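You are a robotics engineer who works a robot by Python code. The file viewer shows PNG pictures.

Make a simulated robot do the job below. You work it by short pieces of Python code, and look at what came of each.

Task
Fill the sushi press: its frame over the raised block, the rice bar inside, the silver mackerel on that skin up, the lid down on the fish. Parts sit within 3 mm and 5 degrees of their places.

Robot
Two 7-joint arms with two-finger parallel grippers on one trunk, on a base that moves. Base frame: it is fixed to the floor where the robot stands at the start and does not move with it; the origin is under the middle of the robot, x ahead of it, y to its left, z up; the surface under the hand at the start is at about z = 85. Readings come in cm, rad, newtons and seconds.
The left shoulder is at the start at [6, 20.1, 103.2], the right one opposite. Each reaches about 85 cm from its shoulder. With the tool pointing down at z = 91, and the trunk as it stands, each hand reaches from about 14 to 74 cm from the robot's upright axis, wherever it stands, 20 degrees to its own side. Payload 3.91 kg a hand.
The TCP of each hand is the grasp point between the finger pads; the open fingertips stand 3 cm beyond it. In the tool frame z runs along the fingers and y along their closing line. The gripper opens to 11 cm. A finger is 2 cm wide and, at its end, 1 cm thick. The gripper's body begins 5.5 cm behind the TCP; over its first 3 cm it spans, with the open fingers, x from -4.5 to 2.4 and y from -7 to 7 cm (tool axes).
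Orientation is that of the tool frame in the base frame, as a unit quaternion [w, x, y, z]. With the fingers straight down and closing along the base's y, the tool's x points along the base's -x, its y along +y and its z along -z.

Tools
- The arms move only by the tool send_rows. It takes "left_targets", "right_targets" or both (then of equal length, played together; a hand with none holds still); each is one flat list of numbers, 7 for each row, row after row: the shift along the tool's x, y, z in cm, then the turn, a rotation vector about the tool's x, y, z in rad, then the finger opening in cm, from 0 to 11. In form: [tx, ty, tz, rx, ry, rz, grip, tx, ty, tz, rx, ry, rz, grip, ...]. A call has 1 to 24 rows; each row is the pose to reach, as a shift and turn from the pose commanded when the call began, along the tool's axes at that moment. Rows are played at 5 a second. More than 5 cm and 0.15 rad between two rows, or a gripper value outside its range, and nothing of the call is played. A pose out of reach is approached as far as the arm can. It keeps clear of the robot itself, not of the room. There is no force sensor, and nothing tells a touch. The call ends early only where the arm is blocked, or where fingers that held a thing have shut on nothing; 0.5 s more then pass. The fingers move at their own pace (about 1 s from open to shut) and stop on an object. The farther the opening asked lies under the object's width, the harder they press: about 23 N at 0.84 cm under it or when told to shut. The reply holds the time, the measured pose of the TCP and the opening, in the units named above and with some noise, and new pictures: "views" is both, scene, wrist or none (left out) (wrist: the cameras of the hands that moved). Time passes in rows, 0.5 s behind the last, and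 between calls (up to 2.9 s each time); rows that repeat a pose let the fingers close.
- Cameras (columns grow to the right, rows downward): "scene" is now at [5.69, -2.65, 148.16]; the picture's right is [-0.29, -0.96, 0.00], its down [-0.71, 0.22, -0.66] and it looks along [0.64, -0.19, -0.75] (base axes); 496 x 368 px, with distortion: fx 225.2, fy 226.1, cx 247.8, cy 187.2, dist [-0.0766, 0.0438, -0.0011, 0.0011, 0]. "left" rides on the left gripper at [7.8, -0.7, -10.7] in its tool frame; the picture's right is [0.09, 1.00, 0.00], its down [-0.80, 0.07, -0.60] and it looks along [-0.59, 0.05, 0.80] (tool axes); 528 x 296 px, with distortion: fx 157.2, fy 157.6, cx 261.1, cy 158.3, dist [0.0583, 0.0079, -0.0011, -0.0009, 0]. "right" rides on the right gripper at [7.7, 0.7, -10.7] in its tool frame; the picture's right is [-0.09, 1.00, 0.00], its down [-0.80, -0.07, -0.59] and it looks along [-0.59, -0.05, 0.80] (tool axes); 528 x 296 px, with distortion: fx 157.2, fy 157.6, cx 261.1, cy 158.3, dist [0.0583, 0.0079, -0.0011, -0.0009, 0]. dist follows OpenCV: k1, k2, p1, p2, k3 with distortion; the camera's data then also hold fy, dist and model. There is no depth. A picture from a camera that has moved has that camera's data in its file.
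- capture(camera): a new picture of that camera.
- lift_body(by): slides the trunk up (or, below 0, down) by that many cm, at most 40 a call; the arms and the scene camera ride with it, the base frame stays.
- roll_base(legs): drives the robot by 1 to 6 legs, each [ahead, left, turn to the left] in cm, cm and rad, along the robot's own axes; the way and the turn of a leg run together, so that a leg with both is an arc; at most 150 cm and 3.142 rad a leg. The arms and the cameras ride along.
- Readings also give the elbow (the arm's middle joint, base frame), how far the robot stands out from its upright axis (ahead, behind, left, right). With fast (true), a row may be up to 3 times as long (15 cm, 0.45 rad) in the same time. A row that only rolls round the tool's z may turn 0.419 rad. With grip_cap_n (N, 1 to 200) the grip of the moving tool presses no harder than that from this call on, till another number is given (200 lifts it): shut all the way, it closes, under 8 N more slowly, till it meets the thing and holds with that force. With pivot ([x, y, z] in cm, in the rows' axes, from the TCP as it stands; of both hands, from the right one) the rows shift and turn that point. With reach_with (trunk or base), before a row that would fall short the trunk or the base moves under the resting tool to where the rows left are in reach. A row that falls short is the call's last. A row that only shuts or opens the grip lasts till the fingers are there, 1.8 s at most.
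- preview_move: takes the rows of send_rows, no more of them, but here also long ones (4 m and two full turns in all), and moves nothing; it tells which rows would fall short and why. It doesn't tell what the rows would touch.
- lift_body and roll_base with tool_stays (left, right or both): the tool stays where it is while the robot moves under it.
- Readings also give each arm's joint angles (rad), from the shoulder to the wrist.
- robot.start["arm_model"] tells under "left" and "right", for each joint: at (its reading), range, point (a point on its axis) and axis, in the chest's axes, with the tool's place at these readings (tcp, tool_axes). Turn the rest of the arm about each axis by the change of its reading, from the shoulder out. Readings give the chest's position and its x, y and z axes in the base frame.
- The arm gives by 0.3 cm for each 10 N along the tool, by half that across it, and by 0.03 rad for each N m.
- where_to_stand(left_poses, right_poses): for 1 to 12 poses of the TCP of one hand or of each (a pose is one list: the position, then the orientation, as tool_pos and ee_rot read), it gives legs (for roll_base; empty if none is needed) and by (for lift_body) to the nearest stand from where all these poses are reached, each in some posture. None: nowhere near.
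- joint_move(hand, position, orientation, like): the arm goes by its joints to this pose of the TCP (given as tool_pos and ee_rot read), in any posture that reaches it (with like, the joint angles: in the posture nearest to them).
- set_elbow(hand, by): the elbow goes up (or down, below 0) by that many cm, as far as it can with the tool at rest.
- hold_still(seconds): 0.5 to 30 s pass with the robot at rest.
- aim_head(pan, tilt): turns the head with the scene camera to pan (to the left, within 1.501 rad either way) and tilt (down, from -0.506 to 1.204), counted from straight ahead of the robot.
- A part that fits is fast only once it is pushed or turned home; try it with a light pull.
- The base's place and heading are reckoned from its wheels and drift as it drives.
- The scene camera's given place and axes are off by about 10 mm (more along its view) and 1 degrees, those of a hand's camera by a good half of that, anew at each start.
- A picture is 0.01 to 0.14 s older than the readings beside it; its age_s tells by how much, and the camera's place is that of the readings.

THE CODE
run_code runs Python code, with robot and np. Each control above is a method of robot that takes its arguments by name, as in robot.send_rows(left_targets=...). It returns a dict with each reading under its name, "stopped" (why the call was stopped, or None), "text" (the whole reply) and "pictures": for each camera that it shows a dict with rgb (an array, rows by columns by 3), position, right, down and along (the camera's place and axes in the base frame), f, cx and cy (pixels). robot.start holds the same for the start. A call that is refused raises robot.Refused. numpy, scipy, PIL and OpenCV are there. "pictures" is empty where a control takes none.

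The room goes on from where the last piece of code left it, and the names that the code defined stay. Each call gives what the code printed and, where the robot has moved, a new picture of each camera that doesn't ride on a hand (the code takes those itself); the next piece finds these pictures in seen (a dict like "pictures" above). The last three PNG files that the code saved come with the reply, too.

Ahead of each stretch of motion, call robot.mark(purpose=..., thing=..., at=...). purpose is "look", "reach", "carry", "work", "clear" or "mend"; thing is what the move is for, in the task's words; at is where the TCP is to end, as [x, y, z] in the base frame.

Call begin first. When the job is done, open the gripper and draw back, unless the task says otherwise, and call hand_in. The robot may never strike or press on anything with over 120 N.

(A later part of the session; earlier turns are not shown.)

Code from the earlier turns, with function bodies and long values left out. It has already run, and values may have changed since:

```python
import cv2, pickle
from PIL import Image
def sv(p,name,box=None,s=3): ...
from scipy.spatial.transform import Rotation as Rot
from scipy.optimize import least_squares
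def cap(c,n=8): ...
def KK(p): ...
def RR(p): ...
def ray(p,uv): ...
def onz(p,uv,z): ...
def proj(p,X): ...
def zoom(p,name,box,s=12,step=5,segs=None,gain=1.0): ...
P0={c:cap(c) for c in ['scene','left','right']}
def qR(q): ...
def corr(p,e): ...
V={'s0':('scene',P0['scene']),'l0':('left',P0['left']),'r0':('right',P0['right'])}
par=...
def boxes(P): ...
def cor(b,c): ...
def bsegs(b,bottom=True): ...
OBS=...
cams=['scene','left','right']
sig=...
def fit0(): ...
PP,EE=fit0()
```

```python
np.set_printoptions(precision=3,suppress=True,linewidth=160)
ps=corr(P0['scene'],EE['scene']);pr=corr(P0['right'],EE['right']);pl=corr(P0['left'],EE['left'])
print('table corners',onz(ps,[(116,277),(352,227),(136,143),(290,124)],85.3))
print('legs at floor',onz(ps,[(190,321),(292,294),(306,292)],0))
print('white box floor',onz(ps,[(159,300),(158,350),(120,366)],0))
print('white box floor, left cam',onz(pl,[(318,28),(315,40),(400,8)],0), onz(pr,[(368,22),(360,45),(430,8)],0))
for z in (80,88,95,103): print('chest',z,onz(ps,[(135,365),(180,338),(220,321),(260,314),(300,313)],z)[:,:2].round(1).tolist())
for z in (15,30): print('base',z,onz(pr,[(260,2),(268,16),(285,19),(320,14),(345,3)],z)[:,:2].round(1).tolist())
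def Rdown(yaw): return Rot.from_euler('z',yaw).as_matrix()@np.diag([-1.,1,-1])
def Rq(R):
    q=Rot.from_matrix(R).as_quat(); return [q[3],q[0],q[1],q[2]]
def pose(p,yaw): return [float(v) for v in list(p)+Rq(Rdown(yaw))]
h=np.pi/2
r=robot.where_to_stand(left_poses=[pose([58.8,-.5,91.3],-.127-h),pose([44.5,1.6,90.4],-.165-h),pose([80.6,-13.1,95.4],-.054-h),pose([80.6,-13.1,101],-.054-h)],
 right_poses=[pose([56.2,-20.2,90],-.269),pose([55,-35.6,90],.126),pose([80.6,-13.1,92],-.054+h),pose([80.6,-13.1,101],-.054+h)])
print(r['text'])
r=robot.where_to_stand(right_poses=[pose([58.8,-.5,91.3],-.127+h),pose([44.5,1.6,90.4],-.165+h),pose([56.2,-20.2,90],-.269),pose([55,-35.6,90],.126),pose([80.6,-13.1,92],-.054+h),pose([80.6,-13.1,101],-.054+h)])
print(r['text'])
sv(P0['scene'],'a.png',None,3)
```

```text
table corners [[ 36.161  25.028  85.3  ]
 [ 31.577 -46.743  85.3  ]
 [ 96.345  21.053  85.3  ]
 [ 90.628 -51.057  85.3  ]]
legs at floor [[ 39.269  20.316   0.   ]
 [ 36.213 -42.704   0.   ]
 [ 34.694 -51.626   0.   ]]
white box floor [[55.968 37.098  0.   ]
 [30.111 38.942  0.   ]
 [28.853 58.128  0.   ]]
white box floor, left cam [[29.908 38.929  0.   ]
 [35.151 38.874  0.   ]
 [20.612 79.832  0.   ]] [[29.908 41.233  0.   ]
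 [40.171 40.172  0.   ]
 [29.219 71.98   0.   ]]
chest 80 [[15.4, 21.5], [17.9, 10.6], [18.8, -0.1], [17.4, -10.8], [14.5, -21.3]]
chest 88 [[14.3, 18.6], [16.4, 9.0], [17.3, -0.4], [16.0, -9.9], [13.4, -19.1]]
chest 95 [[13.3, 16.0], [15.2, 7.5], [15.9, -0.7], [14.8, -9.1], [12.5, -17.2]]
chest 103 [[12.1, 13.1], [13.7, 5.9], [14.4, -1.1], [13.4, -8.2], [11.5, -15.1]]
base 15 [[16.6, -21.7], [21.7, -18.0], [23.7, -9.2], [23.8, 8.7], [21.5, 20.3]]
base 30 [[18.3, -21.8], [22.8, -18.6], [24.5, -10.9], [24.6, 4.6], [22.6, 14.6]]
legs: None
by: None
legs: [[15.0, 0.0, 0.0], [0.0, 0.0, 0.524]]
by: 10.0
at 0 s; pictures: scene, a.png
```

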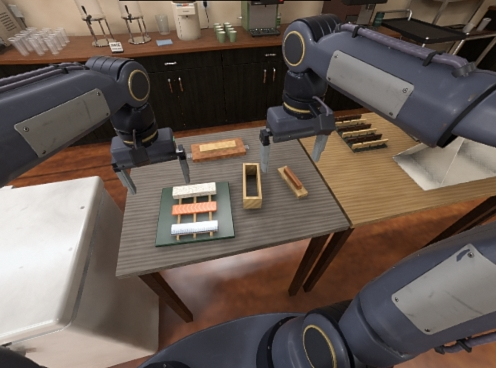

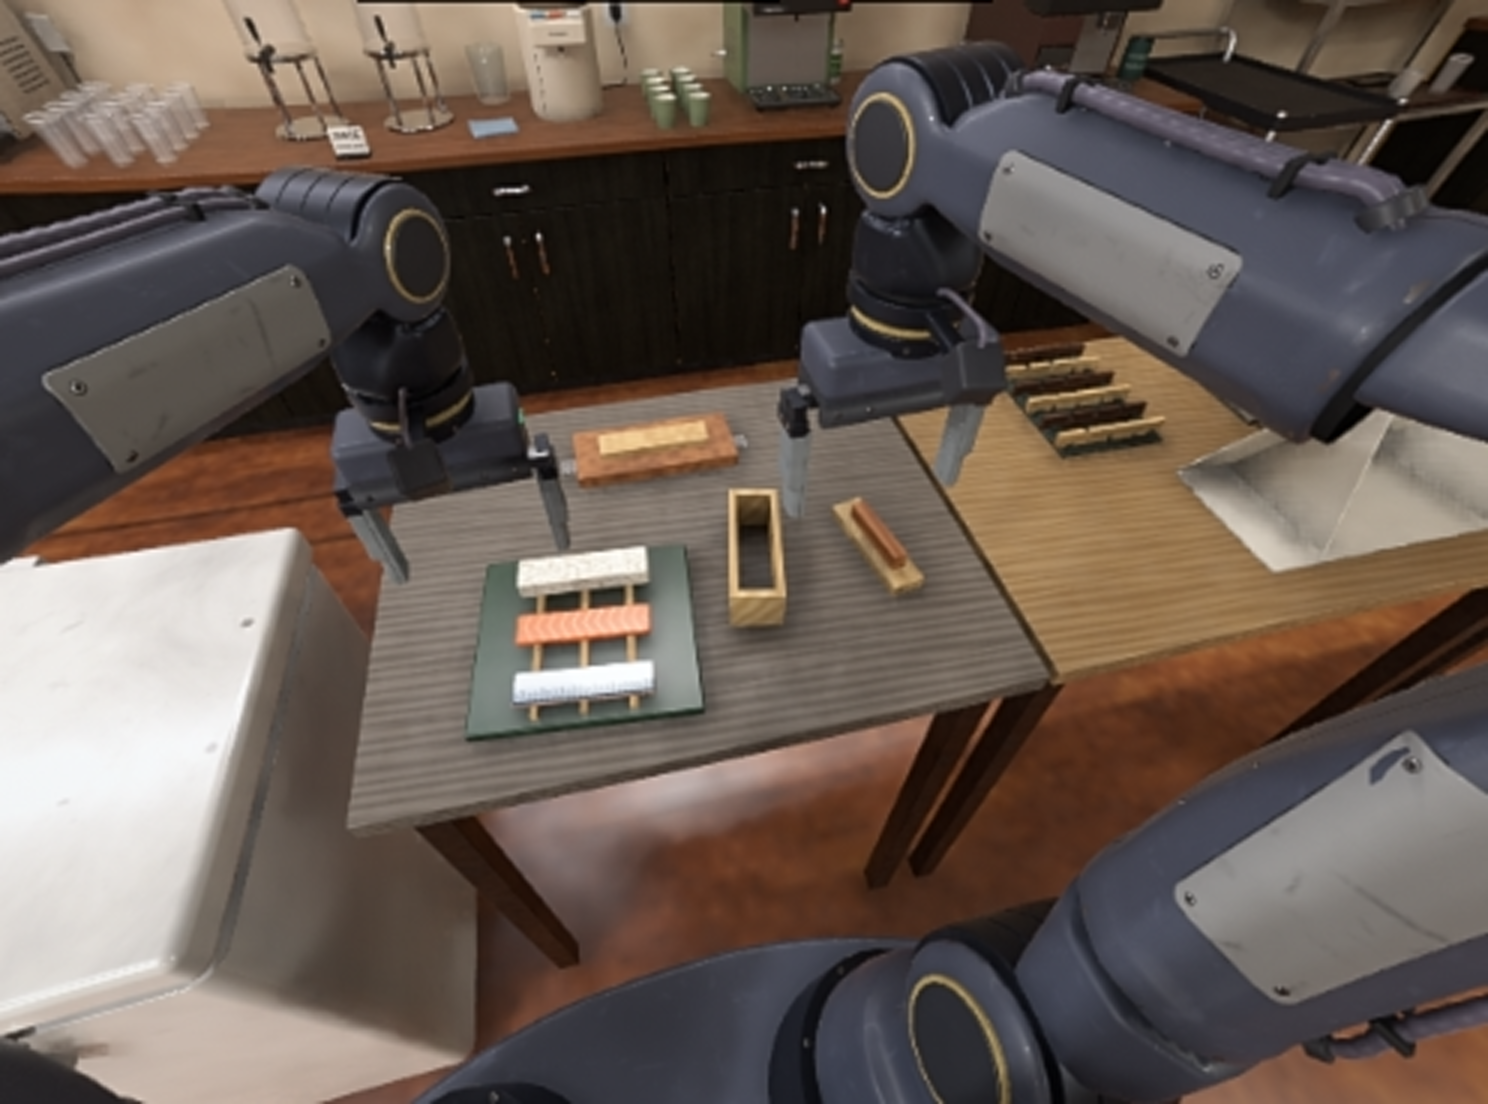

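```python
AM=robot.start['arm_model']['right']
def fk(q,full=False):
    R=np.eye(3);t=np.zeros(3);pts=[]
    for i in range(7):
        p=np.array(AM['point'][i]);a=np.array(AM['axis'][i]);a/=np.linalg.norm(a)
        pts.append(R@p+t)
        Ri=Rot.from_rotvec(a*(q[i]-AM['at'][i])).as_matrix()
        t=t+R@(p-Ri@p);R=R@Ri
    o=(R@np.array(AM['tcp'])+t,R@np.array(AM['tool_axes']).T)
    return o+(np.array(pts),) if full else o
lo,hi=np.array(AM['range']).T
def ik(p,R,q0):
    f=lambda q:np.r_[fk(q)[0]-p,30*Rot.from_matrix(fk(q)[1].T@R).as_rotvec(),.05*(q-q0)]
    s=least_squares(f,q0,bounds=(lo+.05,hi-.05));return s.x,np.linalg.norm(s.fun[:6])
for (bx,by,hd,up) in [(10.1,1.5,.304,9)]:
    Rb=Rot.from_euler('z',hd).as_matrix();c=np.array([bx,by,103.3+up]);q=np.array(AM['at'])
    for n,p,y in [('frame',[56.2,-20.2,90],-.269),('blk',[80.6,-13.1,92],1.517),('blk hi',[81.6,-13.1,102],1.517),('rice',[58.8,-.5,91.3],1.44),('blk',[80.6,-13.1,95.4],1.517),('mack',[44.5,1.6,90.4],1.41),('blk',[80.6,-13.1,95.4],1.517),('lid',[55,-35.6,90],.126)]:
        q,e=ik(Rb.T@(np.array(p)-c),Rb.T@Rdown(y),q);print(n,q.round(2),round(e,2),'elbow',(Rb@fk(q,1)[2][3]+c).round(0))
```

```text
frame [ 0.33  0.54 -0.11  2.01 -0.55  0.51  0.63] 0.0 elbow [ 42. -26. 138.]
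blk [ 0.34  1.08  0.26  0.87 -0.61  1.19 -1.21] 0.0 elbow [ 53. -22. 124.]
blk hi [ 0.28  0.99  0.28  0.72 -0.59  1.42 -1.26] 0.0 elbow [ 52. -21. 127.]
rice [ 0.03  0.77  0.14  1.81 -0.7   0.73 -0.49] 0.0 elbow [ 47. -17. 135.]
blk [ 0.32  1.03  0.24  0.86 -0.58  1.25 -1.23] 0.0 elbow [ 52. -22. 126.]
mack [-0.49  0.72 -0.2   2.23 -0.56  0.38 -0.23] 0.0 elbow [ 40.  -9. 140.]
blk [ 0.22  1.02 -0.01  0.86 -0.36  1.21 -1.32] 0.0 elbow [ 52. -19. 127.]
lid [ 0.45  0.52 -0.48  1.87 -0.    0.54 -0.66] 0.0 elbow [ 41. -28. 137.]
at 0 s; pictures: none, as the robot has not moved
```

```python
robot.mark(purpose='reach',thing='frame',at=[53.5,-9,125])
r=robot.lift_body(by=9);print(r['stopped'])
r=robot.roll_base(legs=[[10,0,0.3]]);print(r['text'])
LAST=r
P1={c:cap(c) for c in cams}
sv(P1['scene'],'a.png',None,3);sv(P1['left'],'b.png');sv(P1['right'],'c.png')
```

```text
None
time_s: 3.4
left_tool_pos: [50.33, 20.42, 120.62]
left_ee_rot: [-0.001, -0.153, 0.988, 0.001]
left_finger_gap: 11.01
left_joint angles: [-0.565, 0.445, -0.021, 1.391, -0.29, 1.497, 0.595]
left_elbow: [20.57, 29.23, 143.42]
right_tool_pos: [53.55, -8.55, 125.0]
right_ee_rot: [-0.001, -0.153, 0.988, 0.001]
right_finger_gap: 11.0
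right_joint angles: [-0.017, 0.068, 0.274, 1.553, -0.353, 1.625, 0.291]
right_elbow: [27.46, -26.01, 144.03]
trunk travel left (down, up): [-56.6, 2.4]
robot x, y, heading: [10.04, 1.25, 0.308]
stands out: [49.5, 28.7, 30.5, 38.8]
chest position: [10.23, 1.64, 112.12]
chest axes: [[0.9531, 0.3027, -0.0018], [-0.3027, 0.9531, 0.0004], [0.0019, 0.0002, 1.0]]
head pan, tilt: [-0.297, 0.843]
at 3 s; pictures: scene, a.png, b.png, c.png
```

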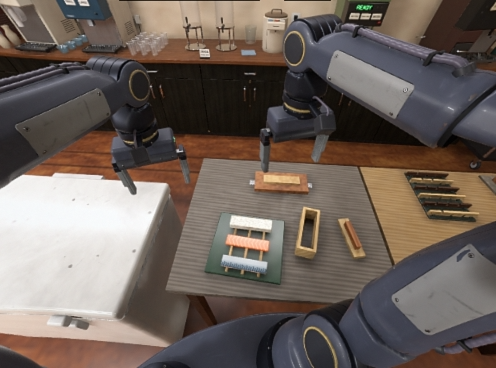

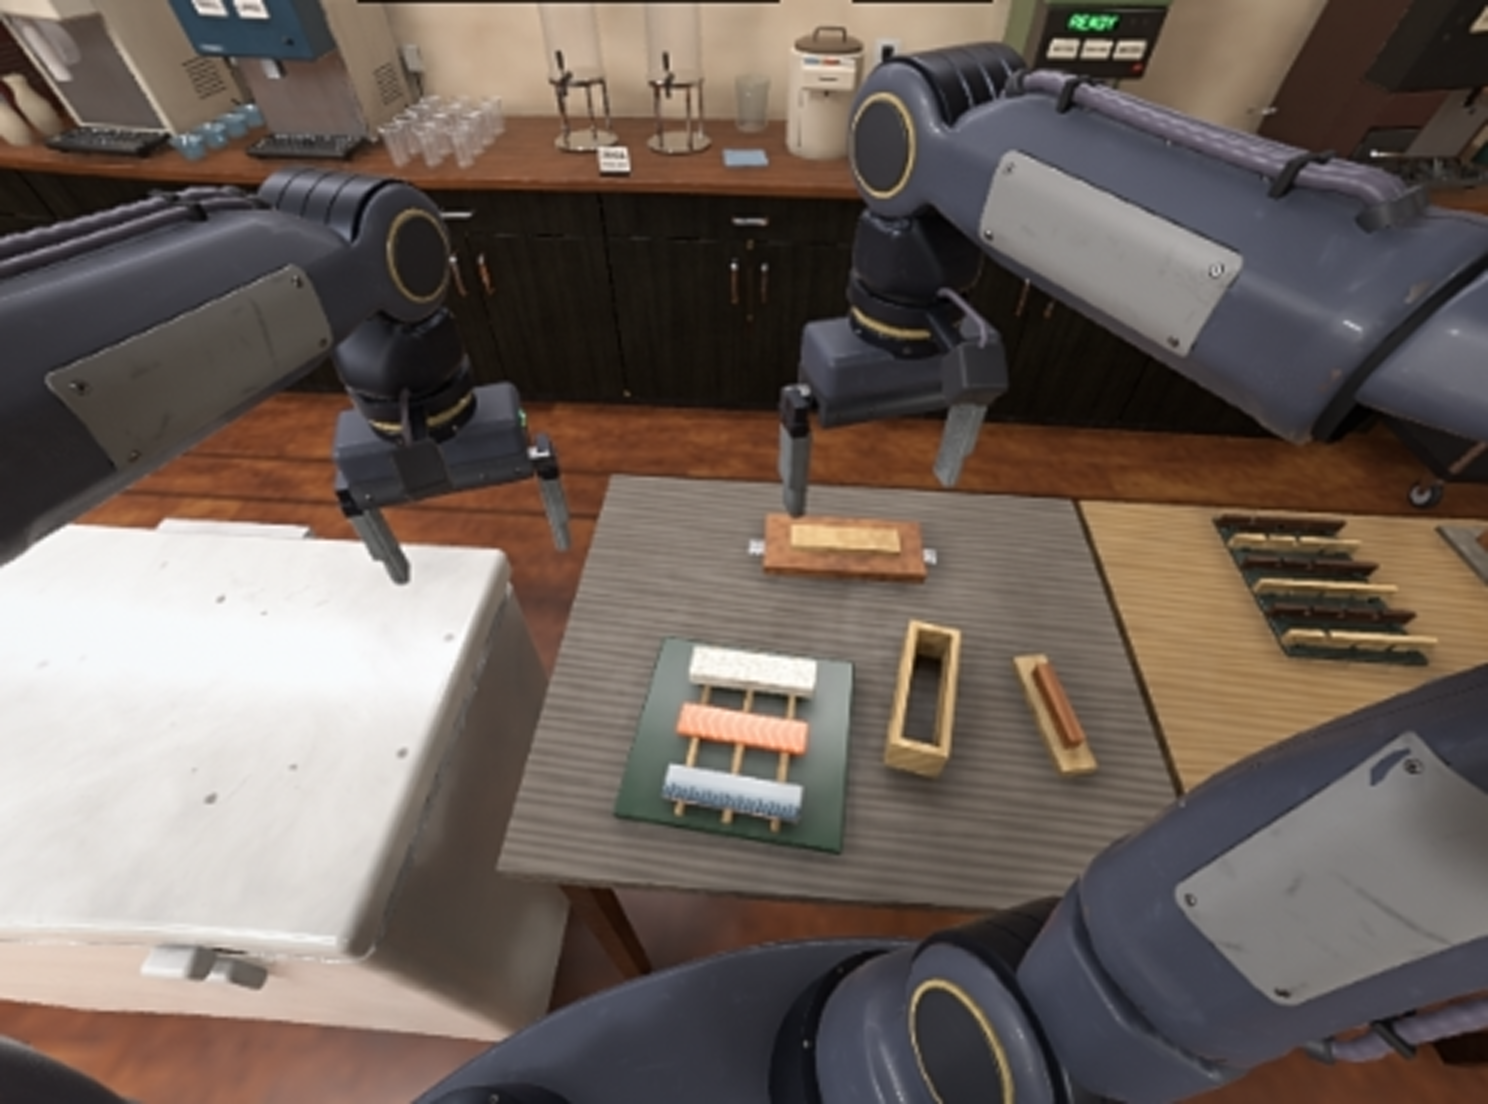

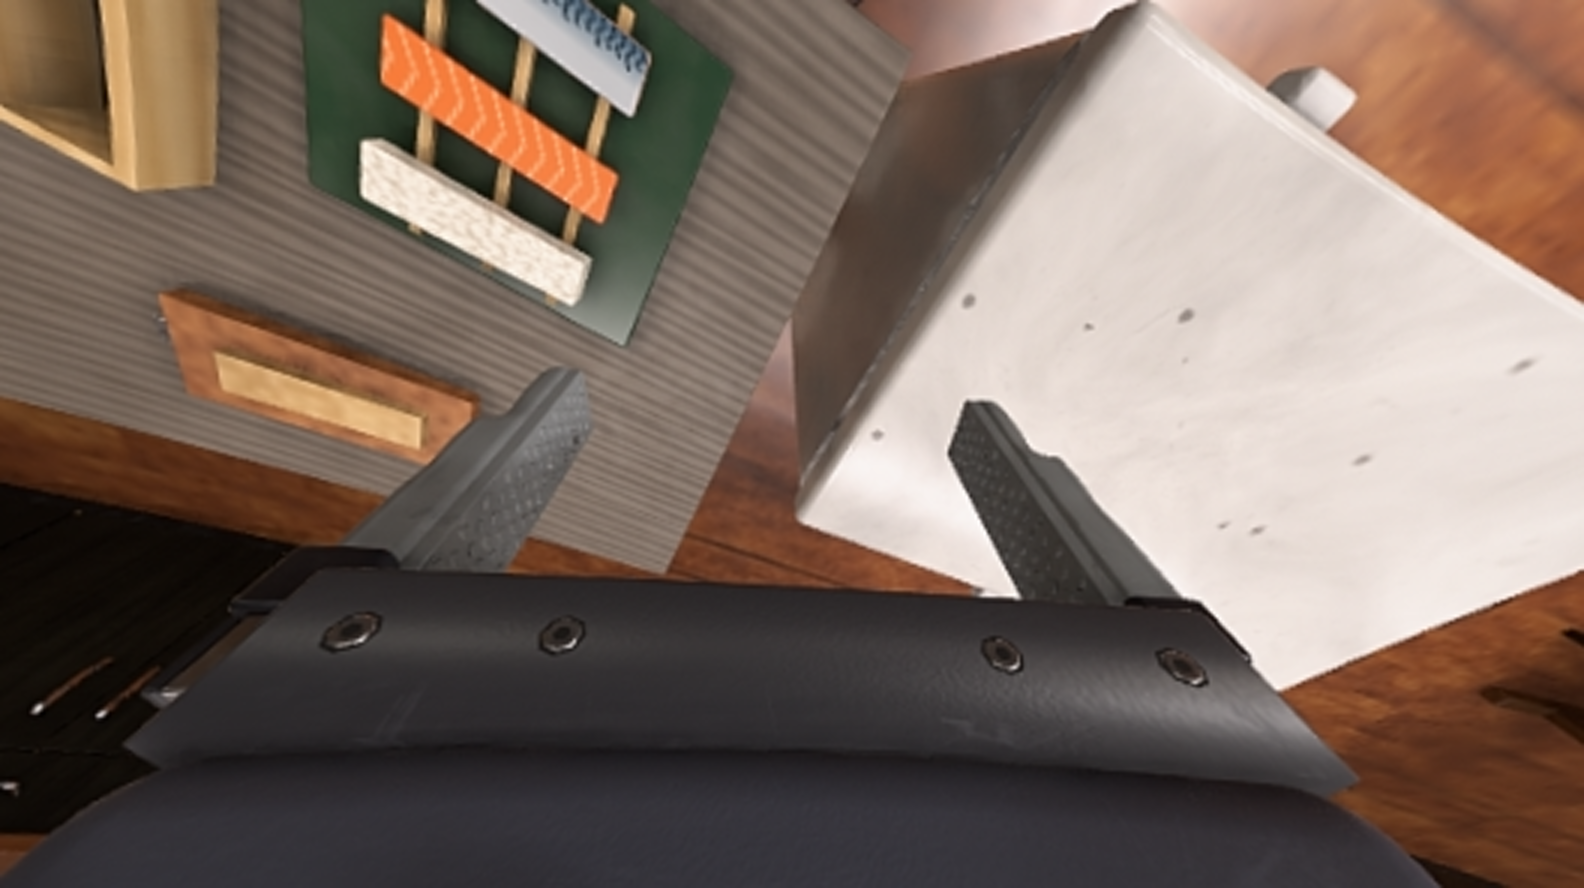

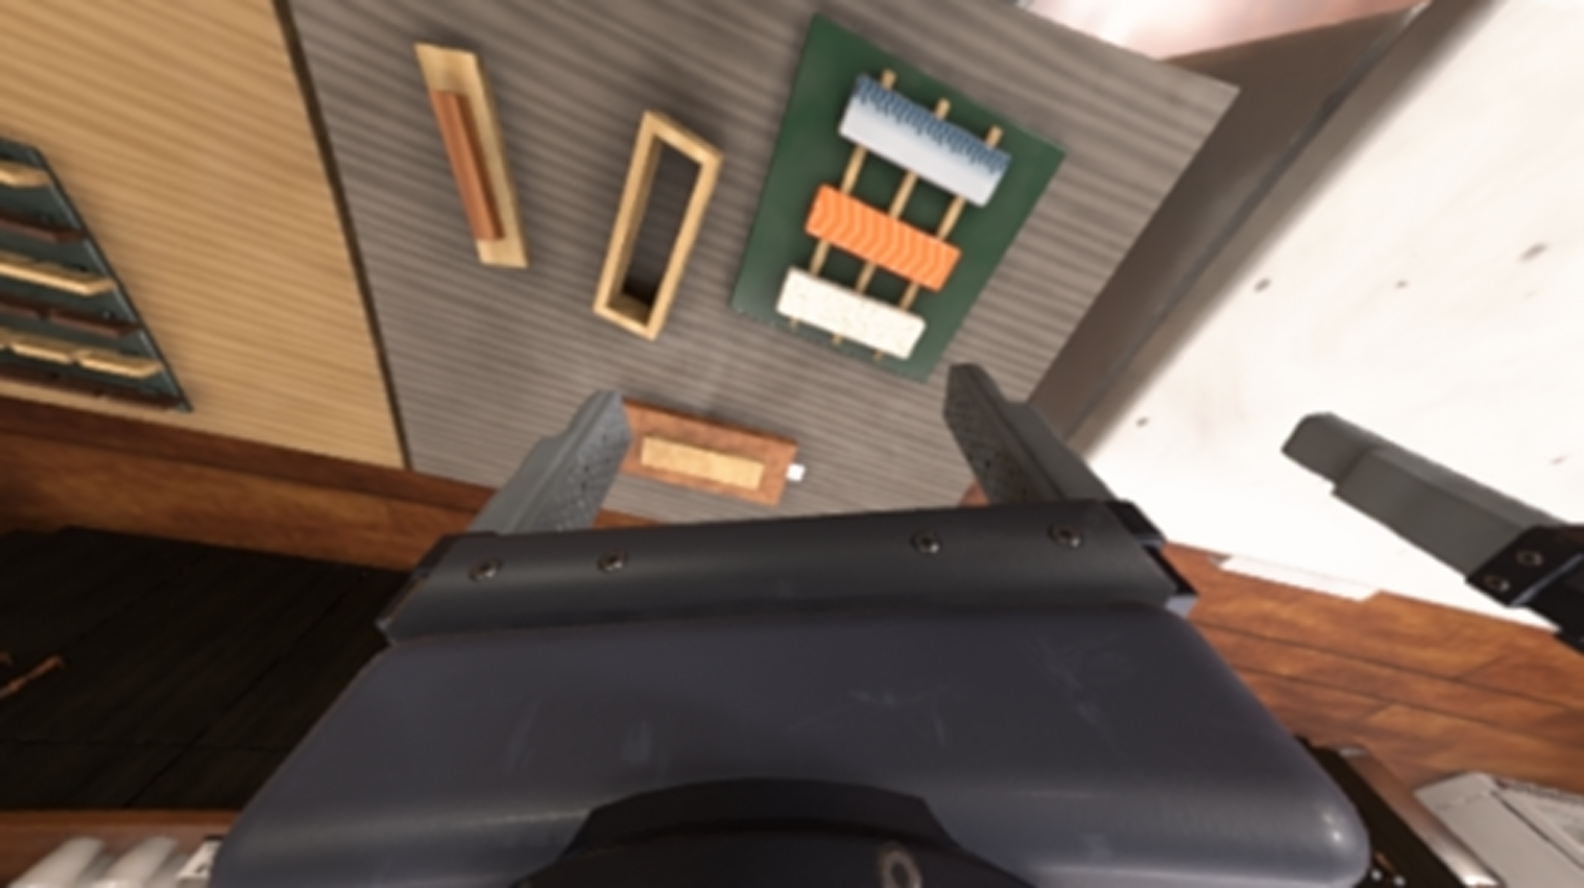

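```python
from scipy.ndimage import map_coordinates, gaussian_filter1d
V.update({'s1':('scene',P1['scene']),'l1':('left',P1['left']),'r1':('right',P1['right'])})
print({k:v for k,v in robot.capture(camera='right').items() if k not in('pictures','text')})
def mk(shape,polys):
    m=np.zeros(shape,np.uint8)
    for q in polys: cv2.fillPoly(m,[np.array(q,np.int32)],1)
    return cv2.dilate(m,np.ones((7,7),np.uint8))>0
ML=mk((296,528),[[(0,296),(40,240),(75,195),(110,180),(160,138),(184,121),(196,122),(199,142),(170,189),(340,198),(315,150),(320,132),(332,132),(355,152),(420,210),(528,296)]])
MR=mk((296,528),[[(60,296),(125,200),(155,175),(180,145),(200,129),(209,130),(212,146),(197,175),(330,166),(314,140),(315,120),(327,120),(345,134),(400,195),(470,296)]])
MS=mk((368,496),[[(259,120),(269,120),(269,173),(260,173)],[(175,145),(186,145),(191,184),(183,184)]])
MASK={'s0':MS,'s1':MS,'l0':ML,'l1':ML,'r0':MR,'r1':MR}
def hit(b,o,X,eps=.03):
    x,y,t,A,B,z0,z1=b;R=Rot.from_euler('z',t).as_matrix();c=np.array([x,y,(z0+z1)/2]);hs=np.array([A/2,B/2,(z1-z0)/2])-eps
    o=(o-c)@R;d=(X-c)@R-o
    with np.errstate(all='ignore'): t1=(-hs-o)/d;t2=(hs-o)/d
    tn=np.minimum(t1,t2).max(1);tf=np.maximum(t1,t2).min(1)
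    return (tn<tf)&(tn<1)&(tf>0)
def solids(B):
    S=[B[n] for n in B if n not in('fr','fi')]
    if 'fr' in B:
        x,y,t,A,Bb,z0,z1=B['fr'];a,b=B['fi'][3:5];c,s=np.cos(t),np.sin(t)
        for k in(1,-1):
            d=k*(A+a)/4;S.append((x+d*c,y+d*s,t,(A-a)/2,Bb,z0,z1));d=k*(Bb+b)/4;S.append((x-d*s,y+d*c,t,A,(Bb-b)/2,z0,z1))
    return S
O4=['++','+-','--','-+']
EDG=[(O4[i],O4[(i+1)%4]) for i in range(4)]+[(O4[i]+'b',O4[(i+1)%4]+'b') for i in range(4)]+[(c,c+'b') for c in O4]
def find_edges(p,B,mask,use=None,rng=2.0,sep=2.2,thr=6,skip=()):
    im=p['rgbf'];H,W=im.shape[:2];S=solids(B);cand=[];dense=[]
    for n,b in B.items():
        for ei,(c0,c1) in enumerate(EDG):
            a,e=cor(b,c0),cor(b,c1)
            Xc=(np.array([a,e])-p['position'])@RR(p)
            if (Xc[:,2]<2).any(): continue
            L=np.linalg.norm(np.diff(proj(p,[a,e]),axis=0))
            if L>900 or L<1: continue
            ts=np.linspace(0,1,int(L*2)+2);X=a+ts[:,None]*(e-a);vis=np.ones(len(ts),bool)
            for s in S: vis&=~hit(s,p['position'],X)
            uv=proj(p,X);tg=np.gradient(uv,axis=0);tg/=np.linalg.norm(tg,axis=1)[:,None]
            dense.append((n,ei,uv[vis]))
            vis&=(uv[:,0]>3)&(uv[:,0]<W-4)&(uv[:,1]>3)&(uv[:,1]<H-4)
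            if (use and n not in use) or (n,ei) in skip: continue
            for i in range(5,len(ts)-5,6):
                if vis[i-3:i+4].all() and not mask[int(uv[i,1]),int(uv[i,0])]: cand.append((n,ei,ts[i],uv[i],tg[i]))
    out=[];ss=np.arange(-rng-2,rng+2.01,.1)
    from scipy.ndimage import spline_filter
    co=[spline_filter(im[...,k],3) for k in range(3)]
    for n,ei,t,uv,tg in cand:
        dmin=min([np.linalg.norm(d-uv,axis=1).min() for m,ej,d in dense if len(d) and (m,ej)!=(n,ei)]+[99])
        if dmin<sep: continue
        nr=np.array([-tg[1],tg[0]]);G=uv+ss[:,None,None]*nr+np.linspace(-1.5,1.5,7)[None,:,None]*tg
        pf=np.stack([map_coordinates(co[k],[G[...,1],G[...,0]],order=3,prefilter=False,mode='mirror').mean(1) for k in range(3)],1)
        g=np.linalg.norm(gaussian_filter1d(pf,4,axis=0,order=1),axis=1)*10
        j=20+np.argmax(g[20:-20])
        if j<=20 or j>=len(g)-21 or g[j]<thr: continue
        l0,l1=pf[j-13].mean(),pf[j+13].mean()
        out.append((n,ei,t,uv+ss[j]*nr,nr,(l0-l1)/(l0+l1),g[j]))
    return out
ZE=np.zeros(6)
ST=dict(P=dict(PP),E=dict(EE),D={},od=np.zeros(3),bias={c:0. for c in cams})
VB={}   # view -> function giving the boxes
def getB(v,P): return VB.get(v,boxes)(P)
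def getcam(v,S):
    c,p=V[v];q=corr(p,S['E'][c]+S['D'].get(v,ZE))
    if v in('s0','l0','r0'):
        R=Rot.from_euler('z',S['od'][2]).as_matrix();q['position']=R@q['position']+np.r_[S['od'][:2],0]
        for k in['right','down','along']:q[k]=R@q[k]
    return q
EO={};PRI=[lambda S:[(S['P']['zt']-85)/1.0]]
dsig=np.array([.06,.06,.06,.002,.002,.002])
def fit(views,verbose=True,free=None):
    keys=free or list(ST['P']);nk=len(keys)
    def un(x):
        S=dict(P={**ST['P'],**dict(zip(keys,x[:nk]))},E={c:x[nk+6*i:nk+6*i+6] for i,c in enumerate(cams)},od=x[nk+18:nk+21],bias=dict(zip(cams,x[nk+21:nk+24])),D={**ST['D'],**{v:x[nk+24+6*i:nk+30+6*i] for i,v in enumerate(views)}});return S
    x0=np.r_[[ST['P'][k] for k in keys],np.concatenate([ST['E'][c] for c in cams]),ST['od'],[ST['bias'][c] for c in cams],np.concatenate([ST['D'].get(v,ZE) for v in views])]
    pre={}
    for v in views:
        o=EO.get(v,[])
        if not o: continue
        ids=sorted({(k[0],k[1]) for k in o});ix=np.array([ids.index((k[0],k[1])) for k in o]);cnt=np.bincount(ix)[ix]
        g=np.array([k[6] for k in o])
        pre[v]=(ids,ix,np.array([k[2] for k in o]),np.array([k[3] for k in o]),np.array([k[4] for k in o]),np.array([k[5] for k in o]),np.sqrt(.15**2+cnt*(.1**2+(3/g)**2)))
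    def res(x):
        S=un(x);r=[]
        for v in views:
            p=getcam(v,S);B=getB(v,S['P'])
            if v in pre:
                ids,ix,t,U,N,C,sg=pre[v]
                A=np.array([[cor(B[n],c) for c in EDG[e]] for n,e in ids])[ix]
                X=A[:,0]+t[:,None]*(A[:,1]-A[:,0])
                r.append((((proj(p,X)-U)*N).sum(1)+S['bias'][V[v][0]]*C)/sg)
            if v in OBS:
                o=OBS[v];r.append(((proj(p,[cor(B[n],c) for n in o for c in o[n]])-[o[n][c] for n in o for c in o[n]])/.8).ravel())
        r=np.concatenate(r);r=np.sign(r)*np.sqrt(2*.7**2*(np.sqrt(1+(r/.7)**2)-1));r=[r]
        r+=[S['D'][v]/dsig for v in views]+[S['E'][c]/sig[c] for c in cams]+[S['od']/[.5,.5,.01],np.array(list(S['bias'].values()))/.7,(x[:nk]-x0[:nk])/5]
        r+=[np.ravel(f(S)) for f in PRI]
        return np.concatenate(r)
    s=least_squares(res,x0,x_scale='jac',max_nfev=12);ST.update(un(s.x));sd=np.sqrt(np.diag(np.linalg.pinv(s.jac.T@s.jac)))
    if verbose:
        print('n',len(s.fun),'cost',2*s.cost);print('; '.join(f"{k}={ST['P'][k]:.3f}±{sd[i]:.2f}" for i,k in enumerate(keys)))
        print({c:ST['E'][c].round(3).tolist() for c in cams},'sdR',sd[nk+12:nk+18],ST['od'],{c:round(b,2) for c,b in ST['bias'].items()});print({v:(ST['D'][v]/dsig).round(1).tolist() for v in views})
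USE={};SKIP={}
def redo(v,rng=2.0): EO[v]=find_edges(getcam(v,ST),getB(v,ST['P']),MASK[v],use=USE.get(v),rng=rng,sep=2.2 if v[0]!='r' else 2.8,skip=SKIP.get(v,()))
def show(v,name,box,s,names=None,lines=True,gain=1.):
    p=getcam(v,ST);B=getB(v,ST['P']);S=solids(B)
    im=zoom(p,None,box,s,10,segs=[],gain=gain)
    T=lambda u:tuple(np.round(((np.array(u)-box[:2]+.5)*s-.5)).astype(int).tolist())
    if lines:
      for n,b in B.items():
        if names and n not in names: continue
        for c0,c1 in EDG:
            X=np.linspace(cor(b,c0),cor(b,c1),max(4,int(np.linalg.norm(cor(b,c0)-cor(b,c1))*8)));vis=((X-p['position'])@p['along'])>2
            for q in S: vis&=~hit(q,p['position'],X)
            for u in proj(p,X)[vis]:
                if np.abs(u).max()<2000: cv2.circle(im,T(u),1,(255,0,255),-1)
    for k in EO.get(v,[]): cv2.circle(im,T(k[3]),2,(0,255,0),-1)
    Image.fromarray(im).save(name)
show('s1','a.png',(195,160,375,295),8);show('l1','b.png',(0,0,260,170),6);show('r1','c.png',(125,0,365,180),6)
```

```text
{'stopped': None, 'taken': ''}
at 3 s; pictures: a.png, b.png, c.png
```

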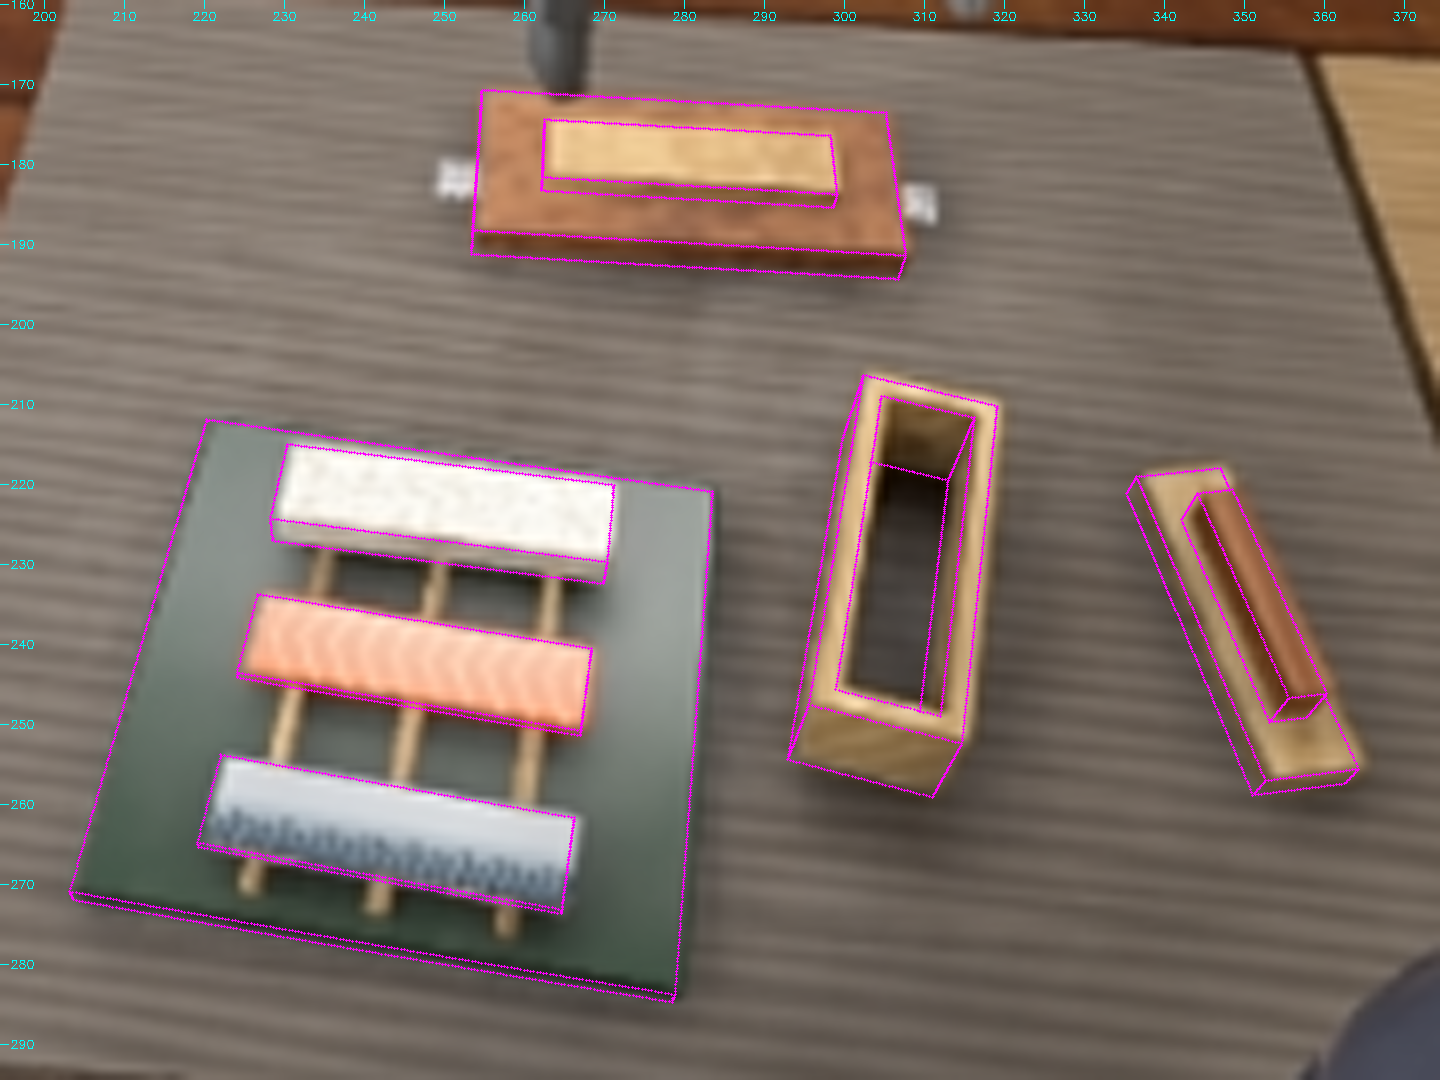

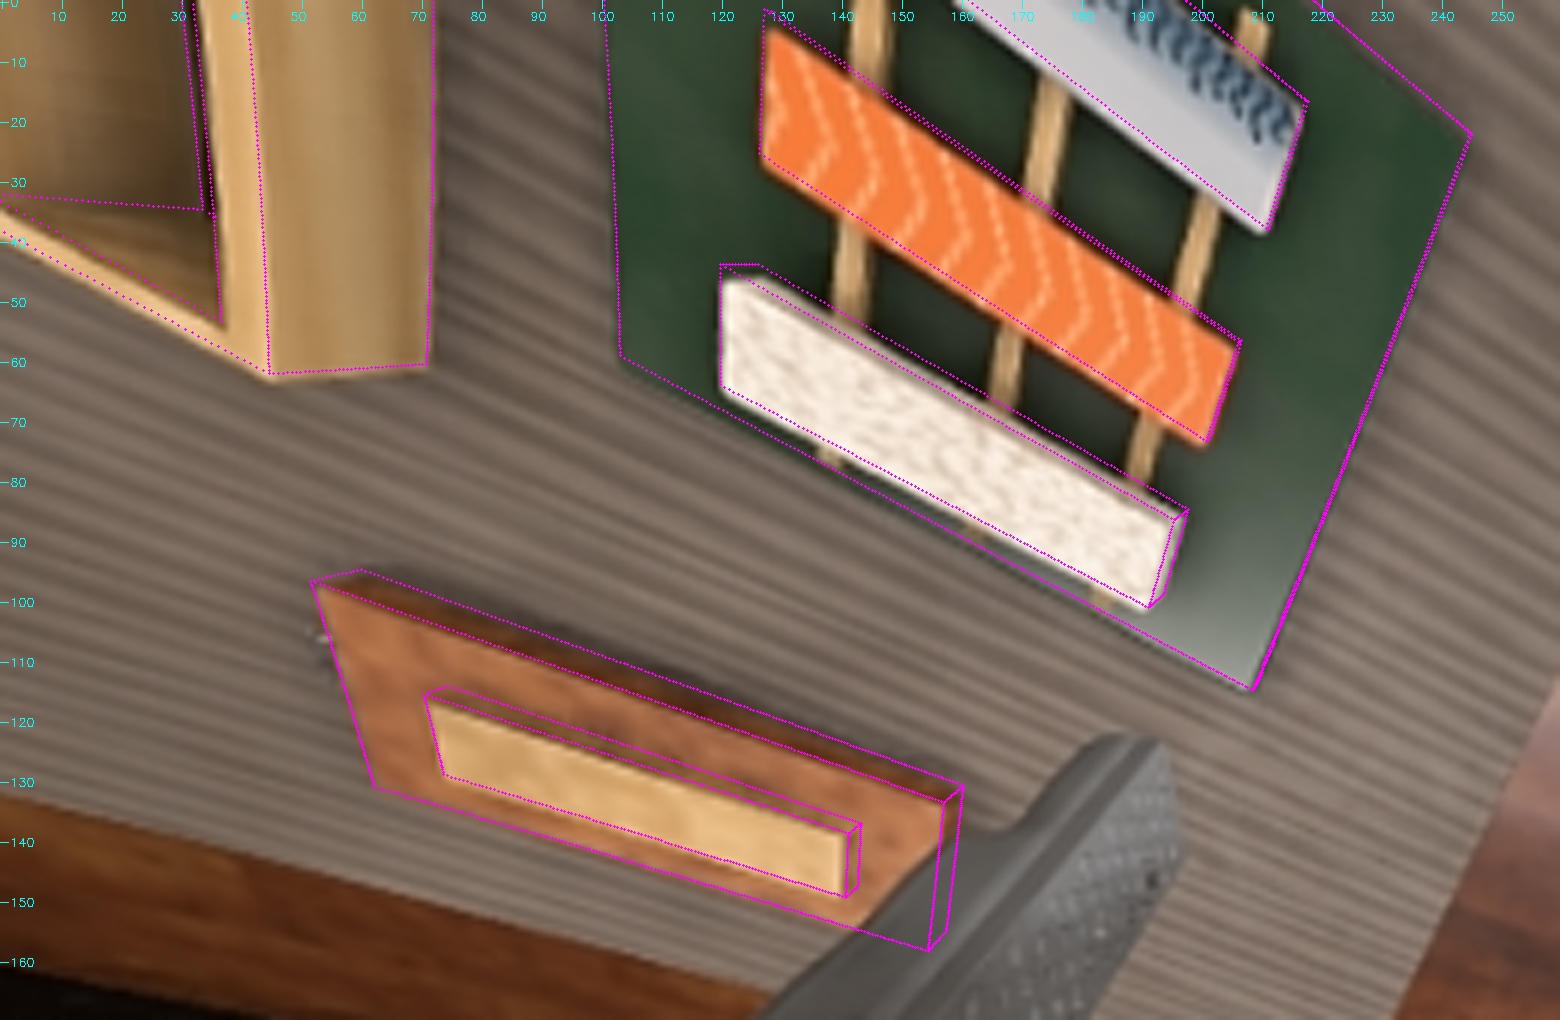

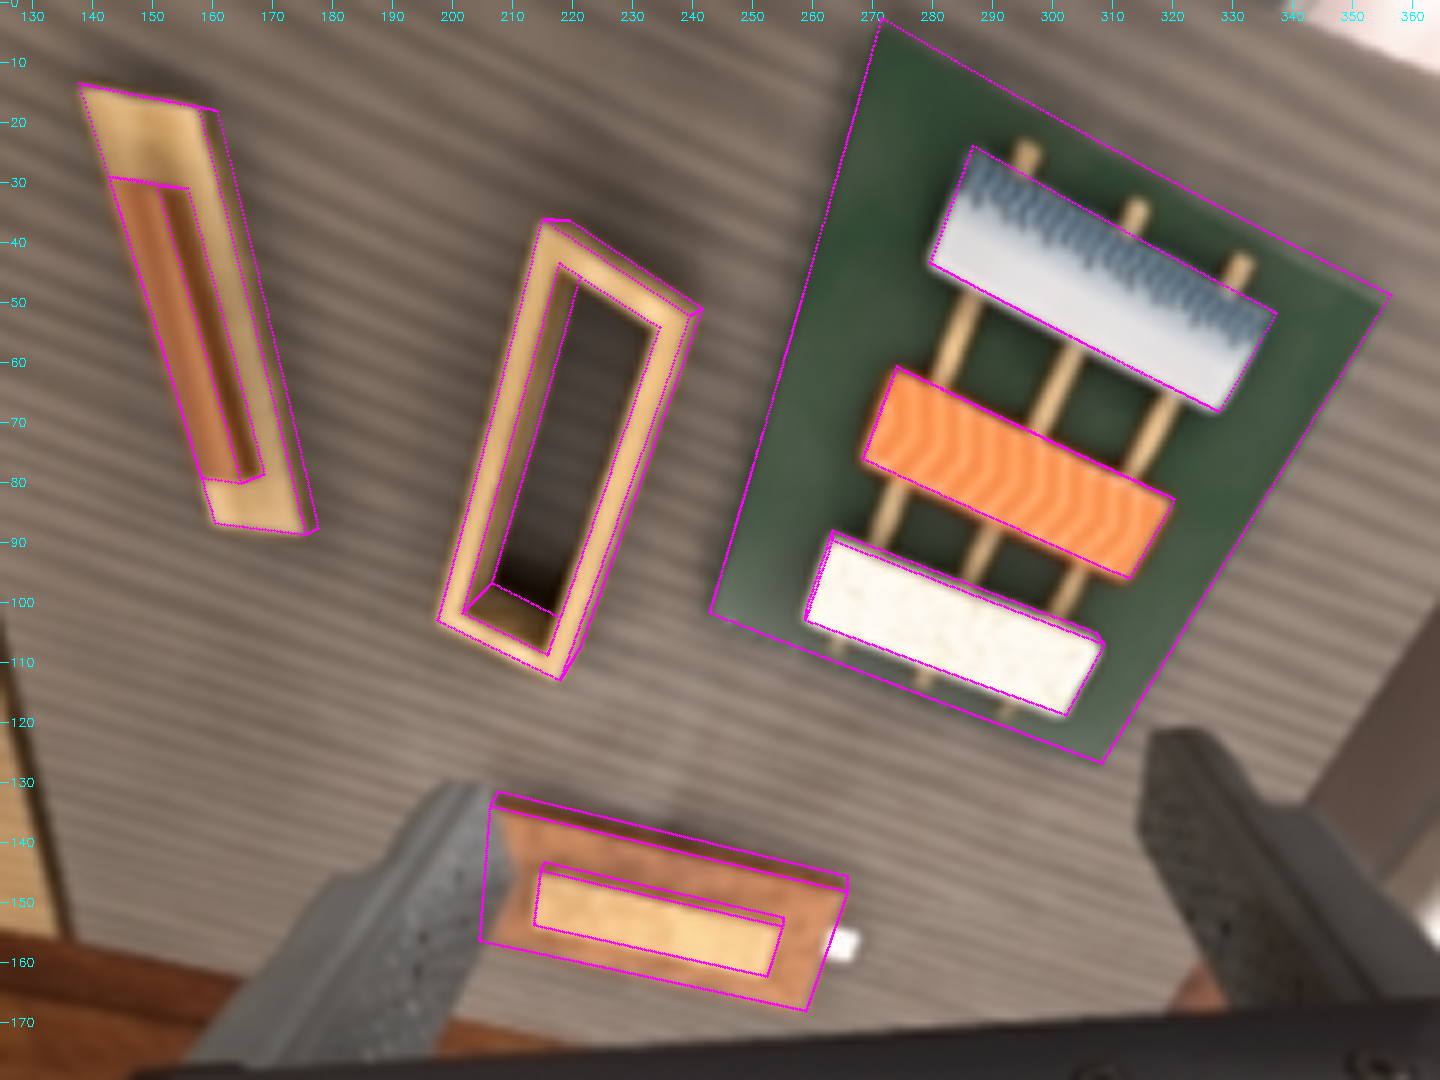

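```python
import time;t0=time.time()
VS=['s0','l0','r0','s1','l1','r1']
for it,rg in enumerate([2.2,1.2]):
    for v in VS: redo(v,rg)
    fit(VS,verbose=it==1)
print(time.time()-t0)
def toolcam(c,e):
    p=P1[c];Rt=qR(LAST[c+'_ee_rot']);q=dict(p);q['position']=Rt.T@(p['position']-np.array(LAST[c+'_tool_pos']))
    for k in['right','down','along']:q[k]=Rt.T@p[k]
    return corr(q,e)
fs=[]
for s in(1,-1): fs+=bsegs((0,6*s,0,2,1,-2,3))
for c,n in(('left','a.png'),('right','b.png')):
    print(toolcam(c,ZE)['position'],RR(toolcam(c,ZE)).T)
    zoom(toolcam(c,ST['E'][c]),n,(150,110,370,200),7,segs=fs,gain=1.4)
```

```text
n 2014 cost 338.74772188364244
zt=85.374±0.47; fr_x=56.434±0.34; fr_y=-20.016±0.33; fr_t=-0.271±0.00; fr_A=16.660±0.14; fr_B=5.937±0.05; fr_H=5.097±0.04; fr_w=0.886±0.02; lid_x=55.313±0.36; lid_y=-35.219±0.43; lid_t=0.123±0.00; lid_A=14.744±0.13; lid_B=4.042±0.05; lid_H=1.435±0.04; h_A=9.865±0.10; h_B=1.733±0.03; h_H=2.152±0.03; ba_x=80.530±0.44; ba_y=-12.911±0.34; ba_t=-0.057±0.01; ba_A=9.816±0.09; ba_B=21.622±0.18; ba_H=2.007±0.05; bl_A=3.997±0.06; bl_B=14.670±0.13; bl_H=1.214±0.03; tr_x=52.253±0.32; tr_y=0.645±0.27; tr_t=-0.150±0.00; tr_A=22.700±0.19; tr_B=23.536±0.20; tr_H=1.220±0.09; rk_H=2.140±0.09; ri_x=59.045±0.33; ri_y=-0.422±0.27; ri_t=-0.132±0.00; ri_A=3.777±0.04; ri_B=14.404±0.13; ri_H=1.903±0.05; sa_x=52.148±0.32; sa_y=0.697±0.26; sa_t=-0.167±0.01; sa_A=3.697±0.10; sa_B=14.147±0.13; sa_H=0.482±0.09; ma_x=44.847±0.31; ma_y=1.670±0.26; ma_t=-0.167±0.01; ma_A=3.642±0.08; ma_B=14.197±0.12; ma_H=0.474±0.11
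{'scene': [0.596, 0.643, 1.337, -0.005, 0.001, -0.002], 'left': [0.075, -0.259, 0.839, -0.004, 0.006, 0.01], 'right': [0.16, 0.477, -1.172, 0.003, -0.001, -0.002]} sdR [0.254 0.243 0.372 0.003 0.003 0.003] [ 0.207 -0.001 -0.   ] {'scene': np.float64(0.11), 'left': np.float64(0.04), 'right': np.float64(0.38)}
{'s0': [-0.2, 0.1, -0.4, -0.3, -0.1, -0.3], 'l0': [-0.4, -0.0, 0.9, -0.6, 1.0, 0.1], 'r0': [0.0, -0.1, -0.2, -0.1, 0.2, 0.4], 's1': [0.3, 0.0, 0.5, 0.2, 0.1, 0.2], 'l1': [0.4, -0.1, -0.7, 0.4, -0.7, 0.4], 'r1': [0.0, 0.3, 0.0, 0.2, -0.3, -0.5]}
11.137551069259644
[  7.554  -0.647 -10.769] [[ 0.089  0.996  0.001]
 [-0.801  0.072 -0.594]
 [-0.592  0.052  0.804]]
[  7.929   0.751 -10.695] [[-0.09   0.996  0.002]
 [-0.8   -0.071 -0.595]
 [-0.593 -0.055  0.803]]
at 3 s; pictures: a.png, b.png
```

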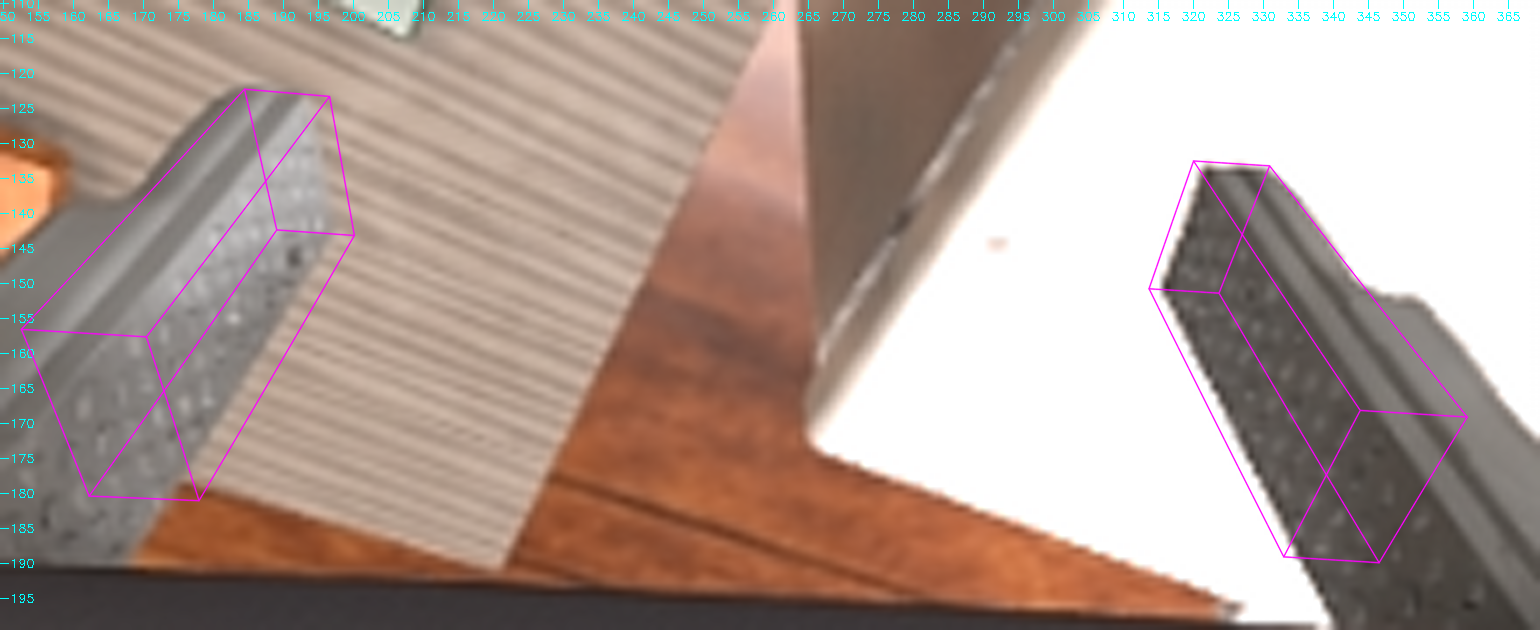

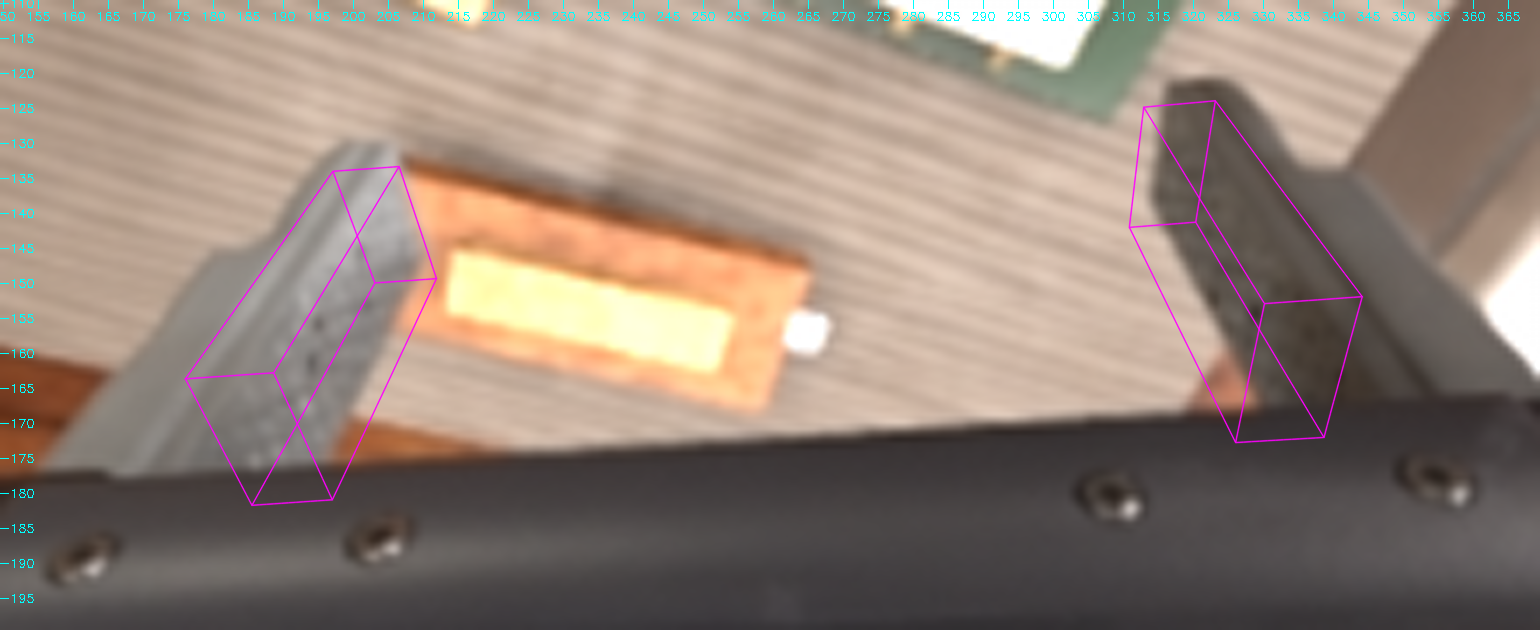

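```python
A=np.array([np.r_[q['position'],q['along']] for q in [robot.capture(camera='right')['pictures']['right'] for i in range(6)]]);print(A)
ims=[]
for c,pts in(('left',[(117,210),(187,211),(334,218),(394,222)]),('right',[(161,190),(204,187),(308,180),(355,178)])):
    ims.append(np.hstack([zoom(P1[c],None,(u-14,v-11,u+14,v+11),14,gain=2) for u,v in pts]))
Image.fromarray(np.vstack(ims)).save('a.png')
ims=[]
for PPP in(P0,P1):
    ims.append(np.hstack([zoom(PPP[c],None,(u-14,v-18,u+14,v+18),14,gain=1.1) for c,u,v in[('left',192,133),('left',322,142),('right',205,139),('right',319,130)]]))
Image.fromarray(np.vstack(ims)).save('b.png')
```

```text
[[ 45.79  -10.25  135.71    0.58    0.128  -0.805]
 [ 45.79  -10.25  135.71    0.58    0.128  -0.805]
 [ 45.79  -10.25  135.71    0.58    0.128  -0.805]
 [ 45.79  -10.25  135.71    0.58    0.128  -0.805]
 [ 45.79  -10.25  135.71    0.58    0.128  -0.805]
 [ 45.79  -10.25  135.71    0.58    0.128  -0.805]]
at 3 s; pictures: a.png, b.png
```

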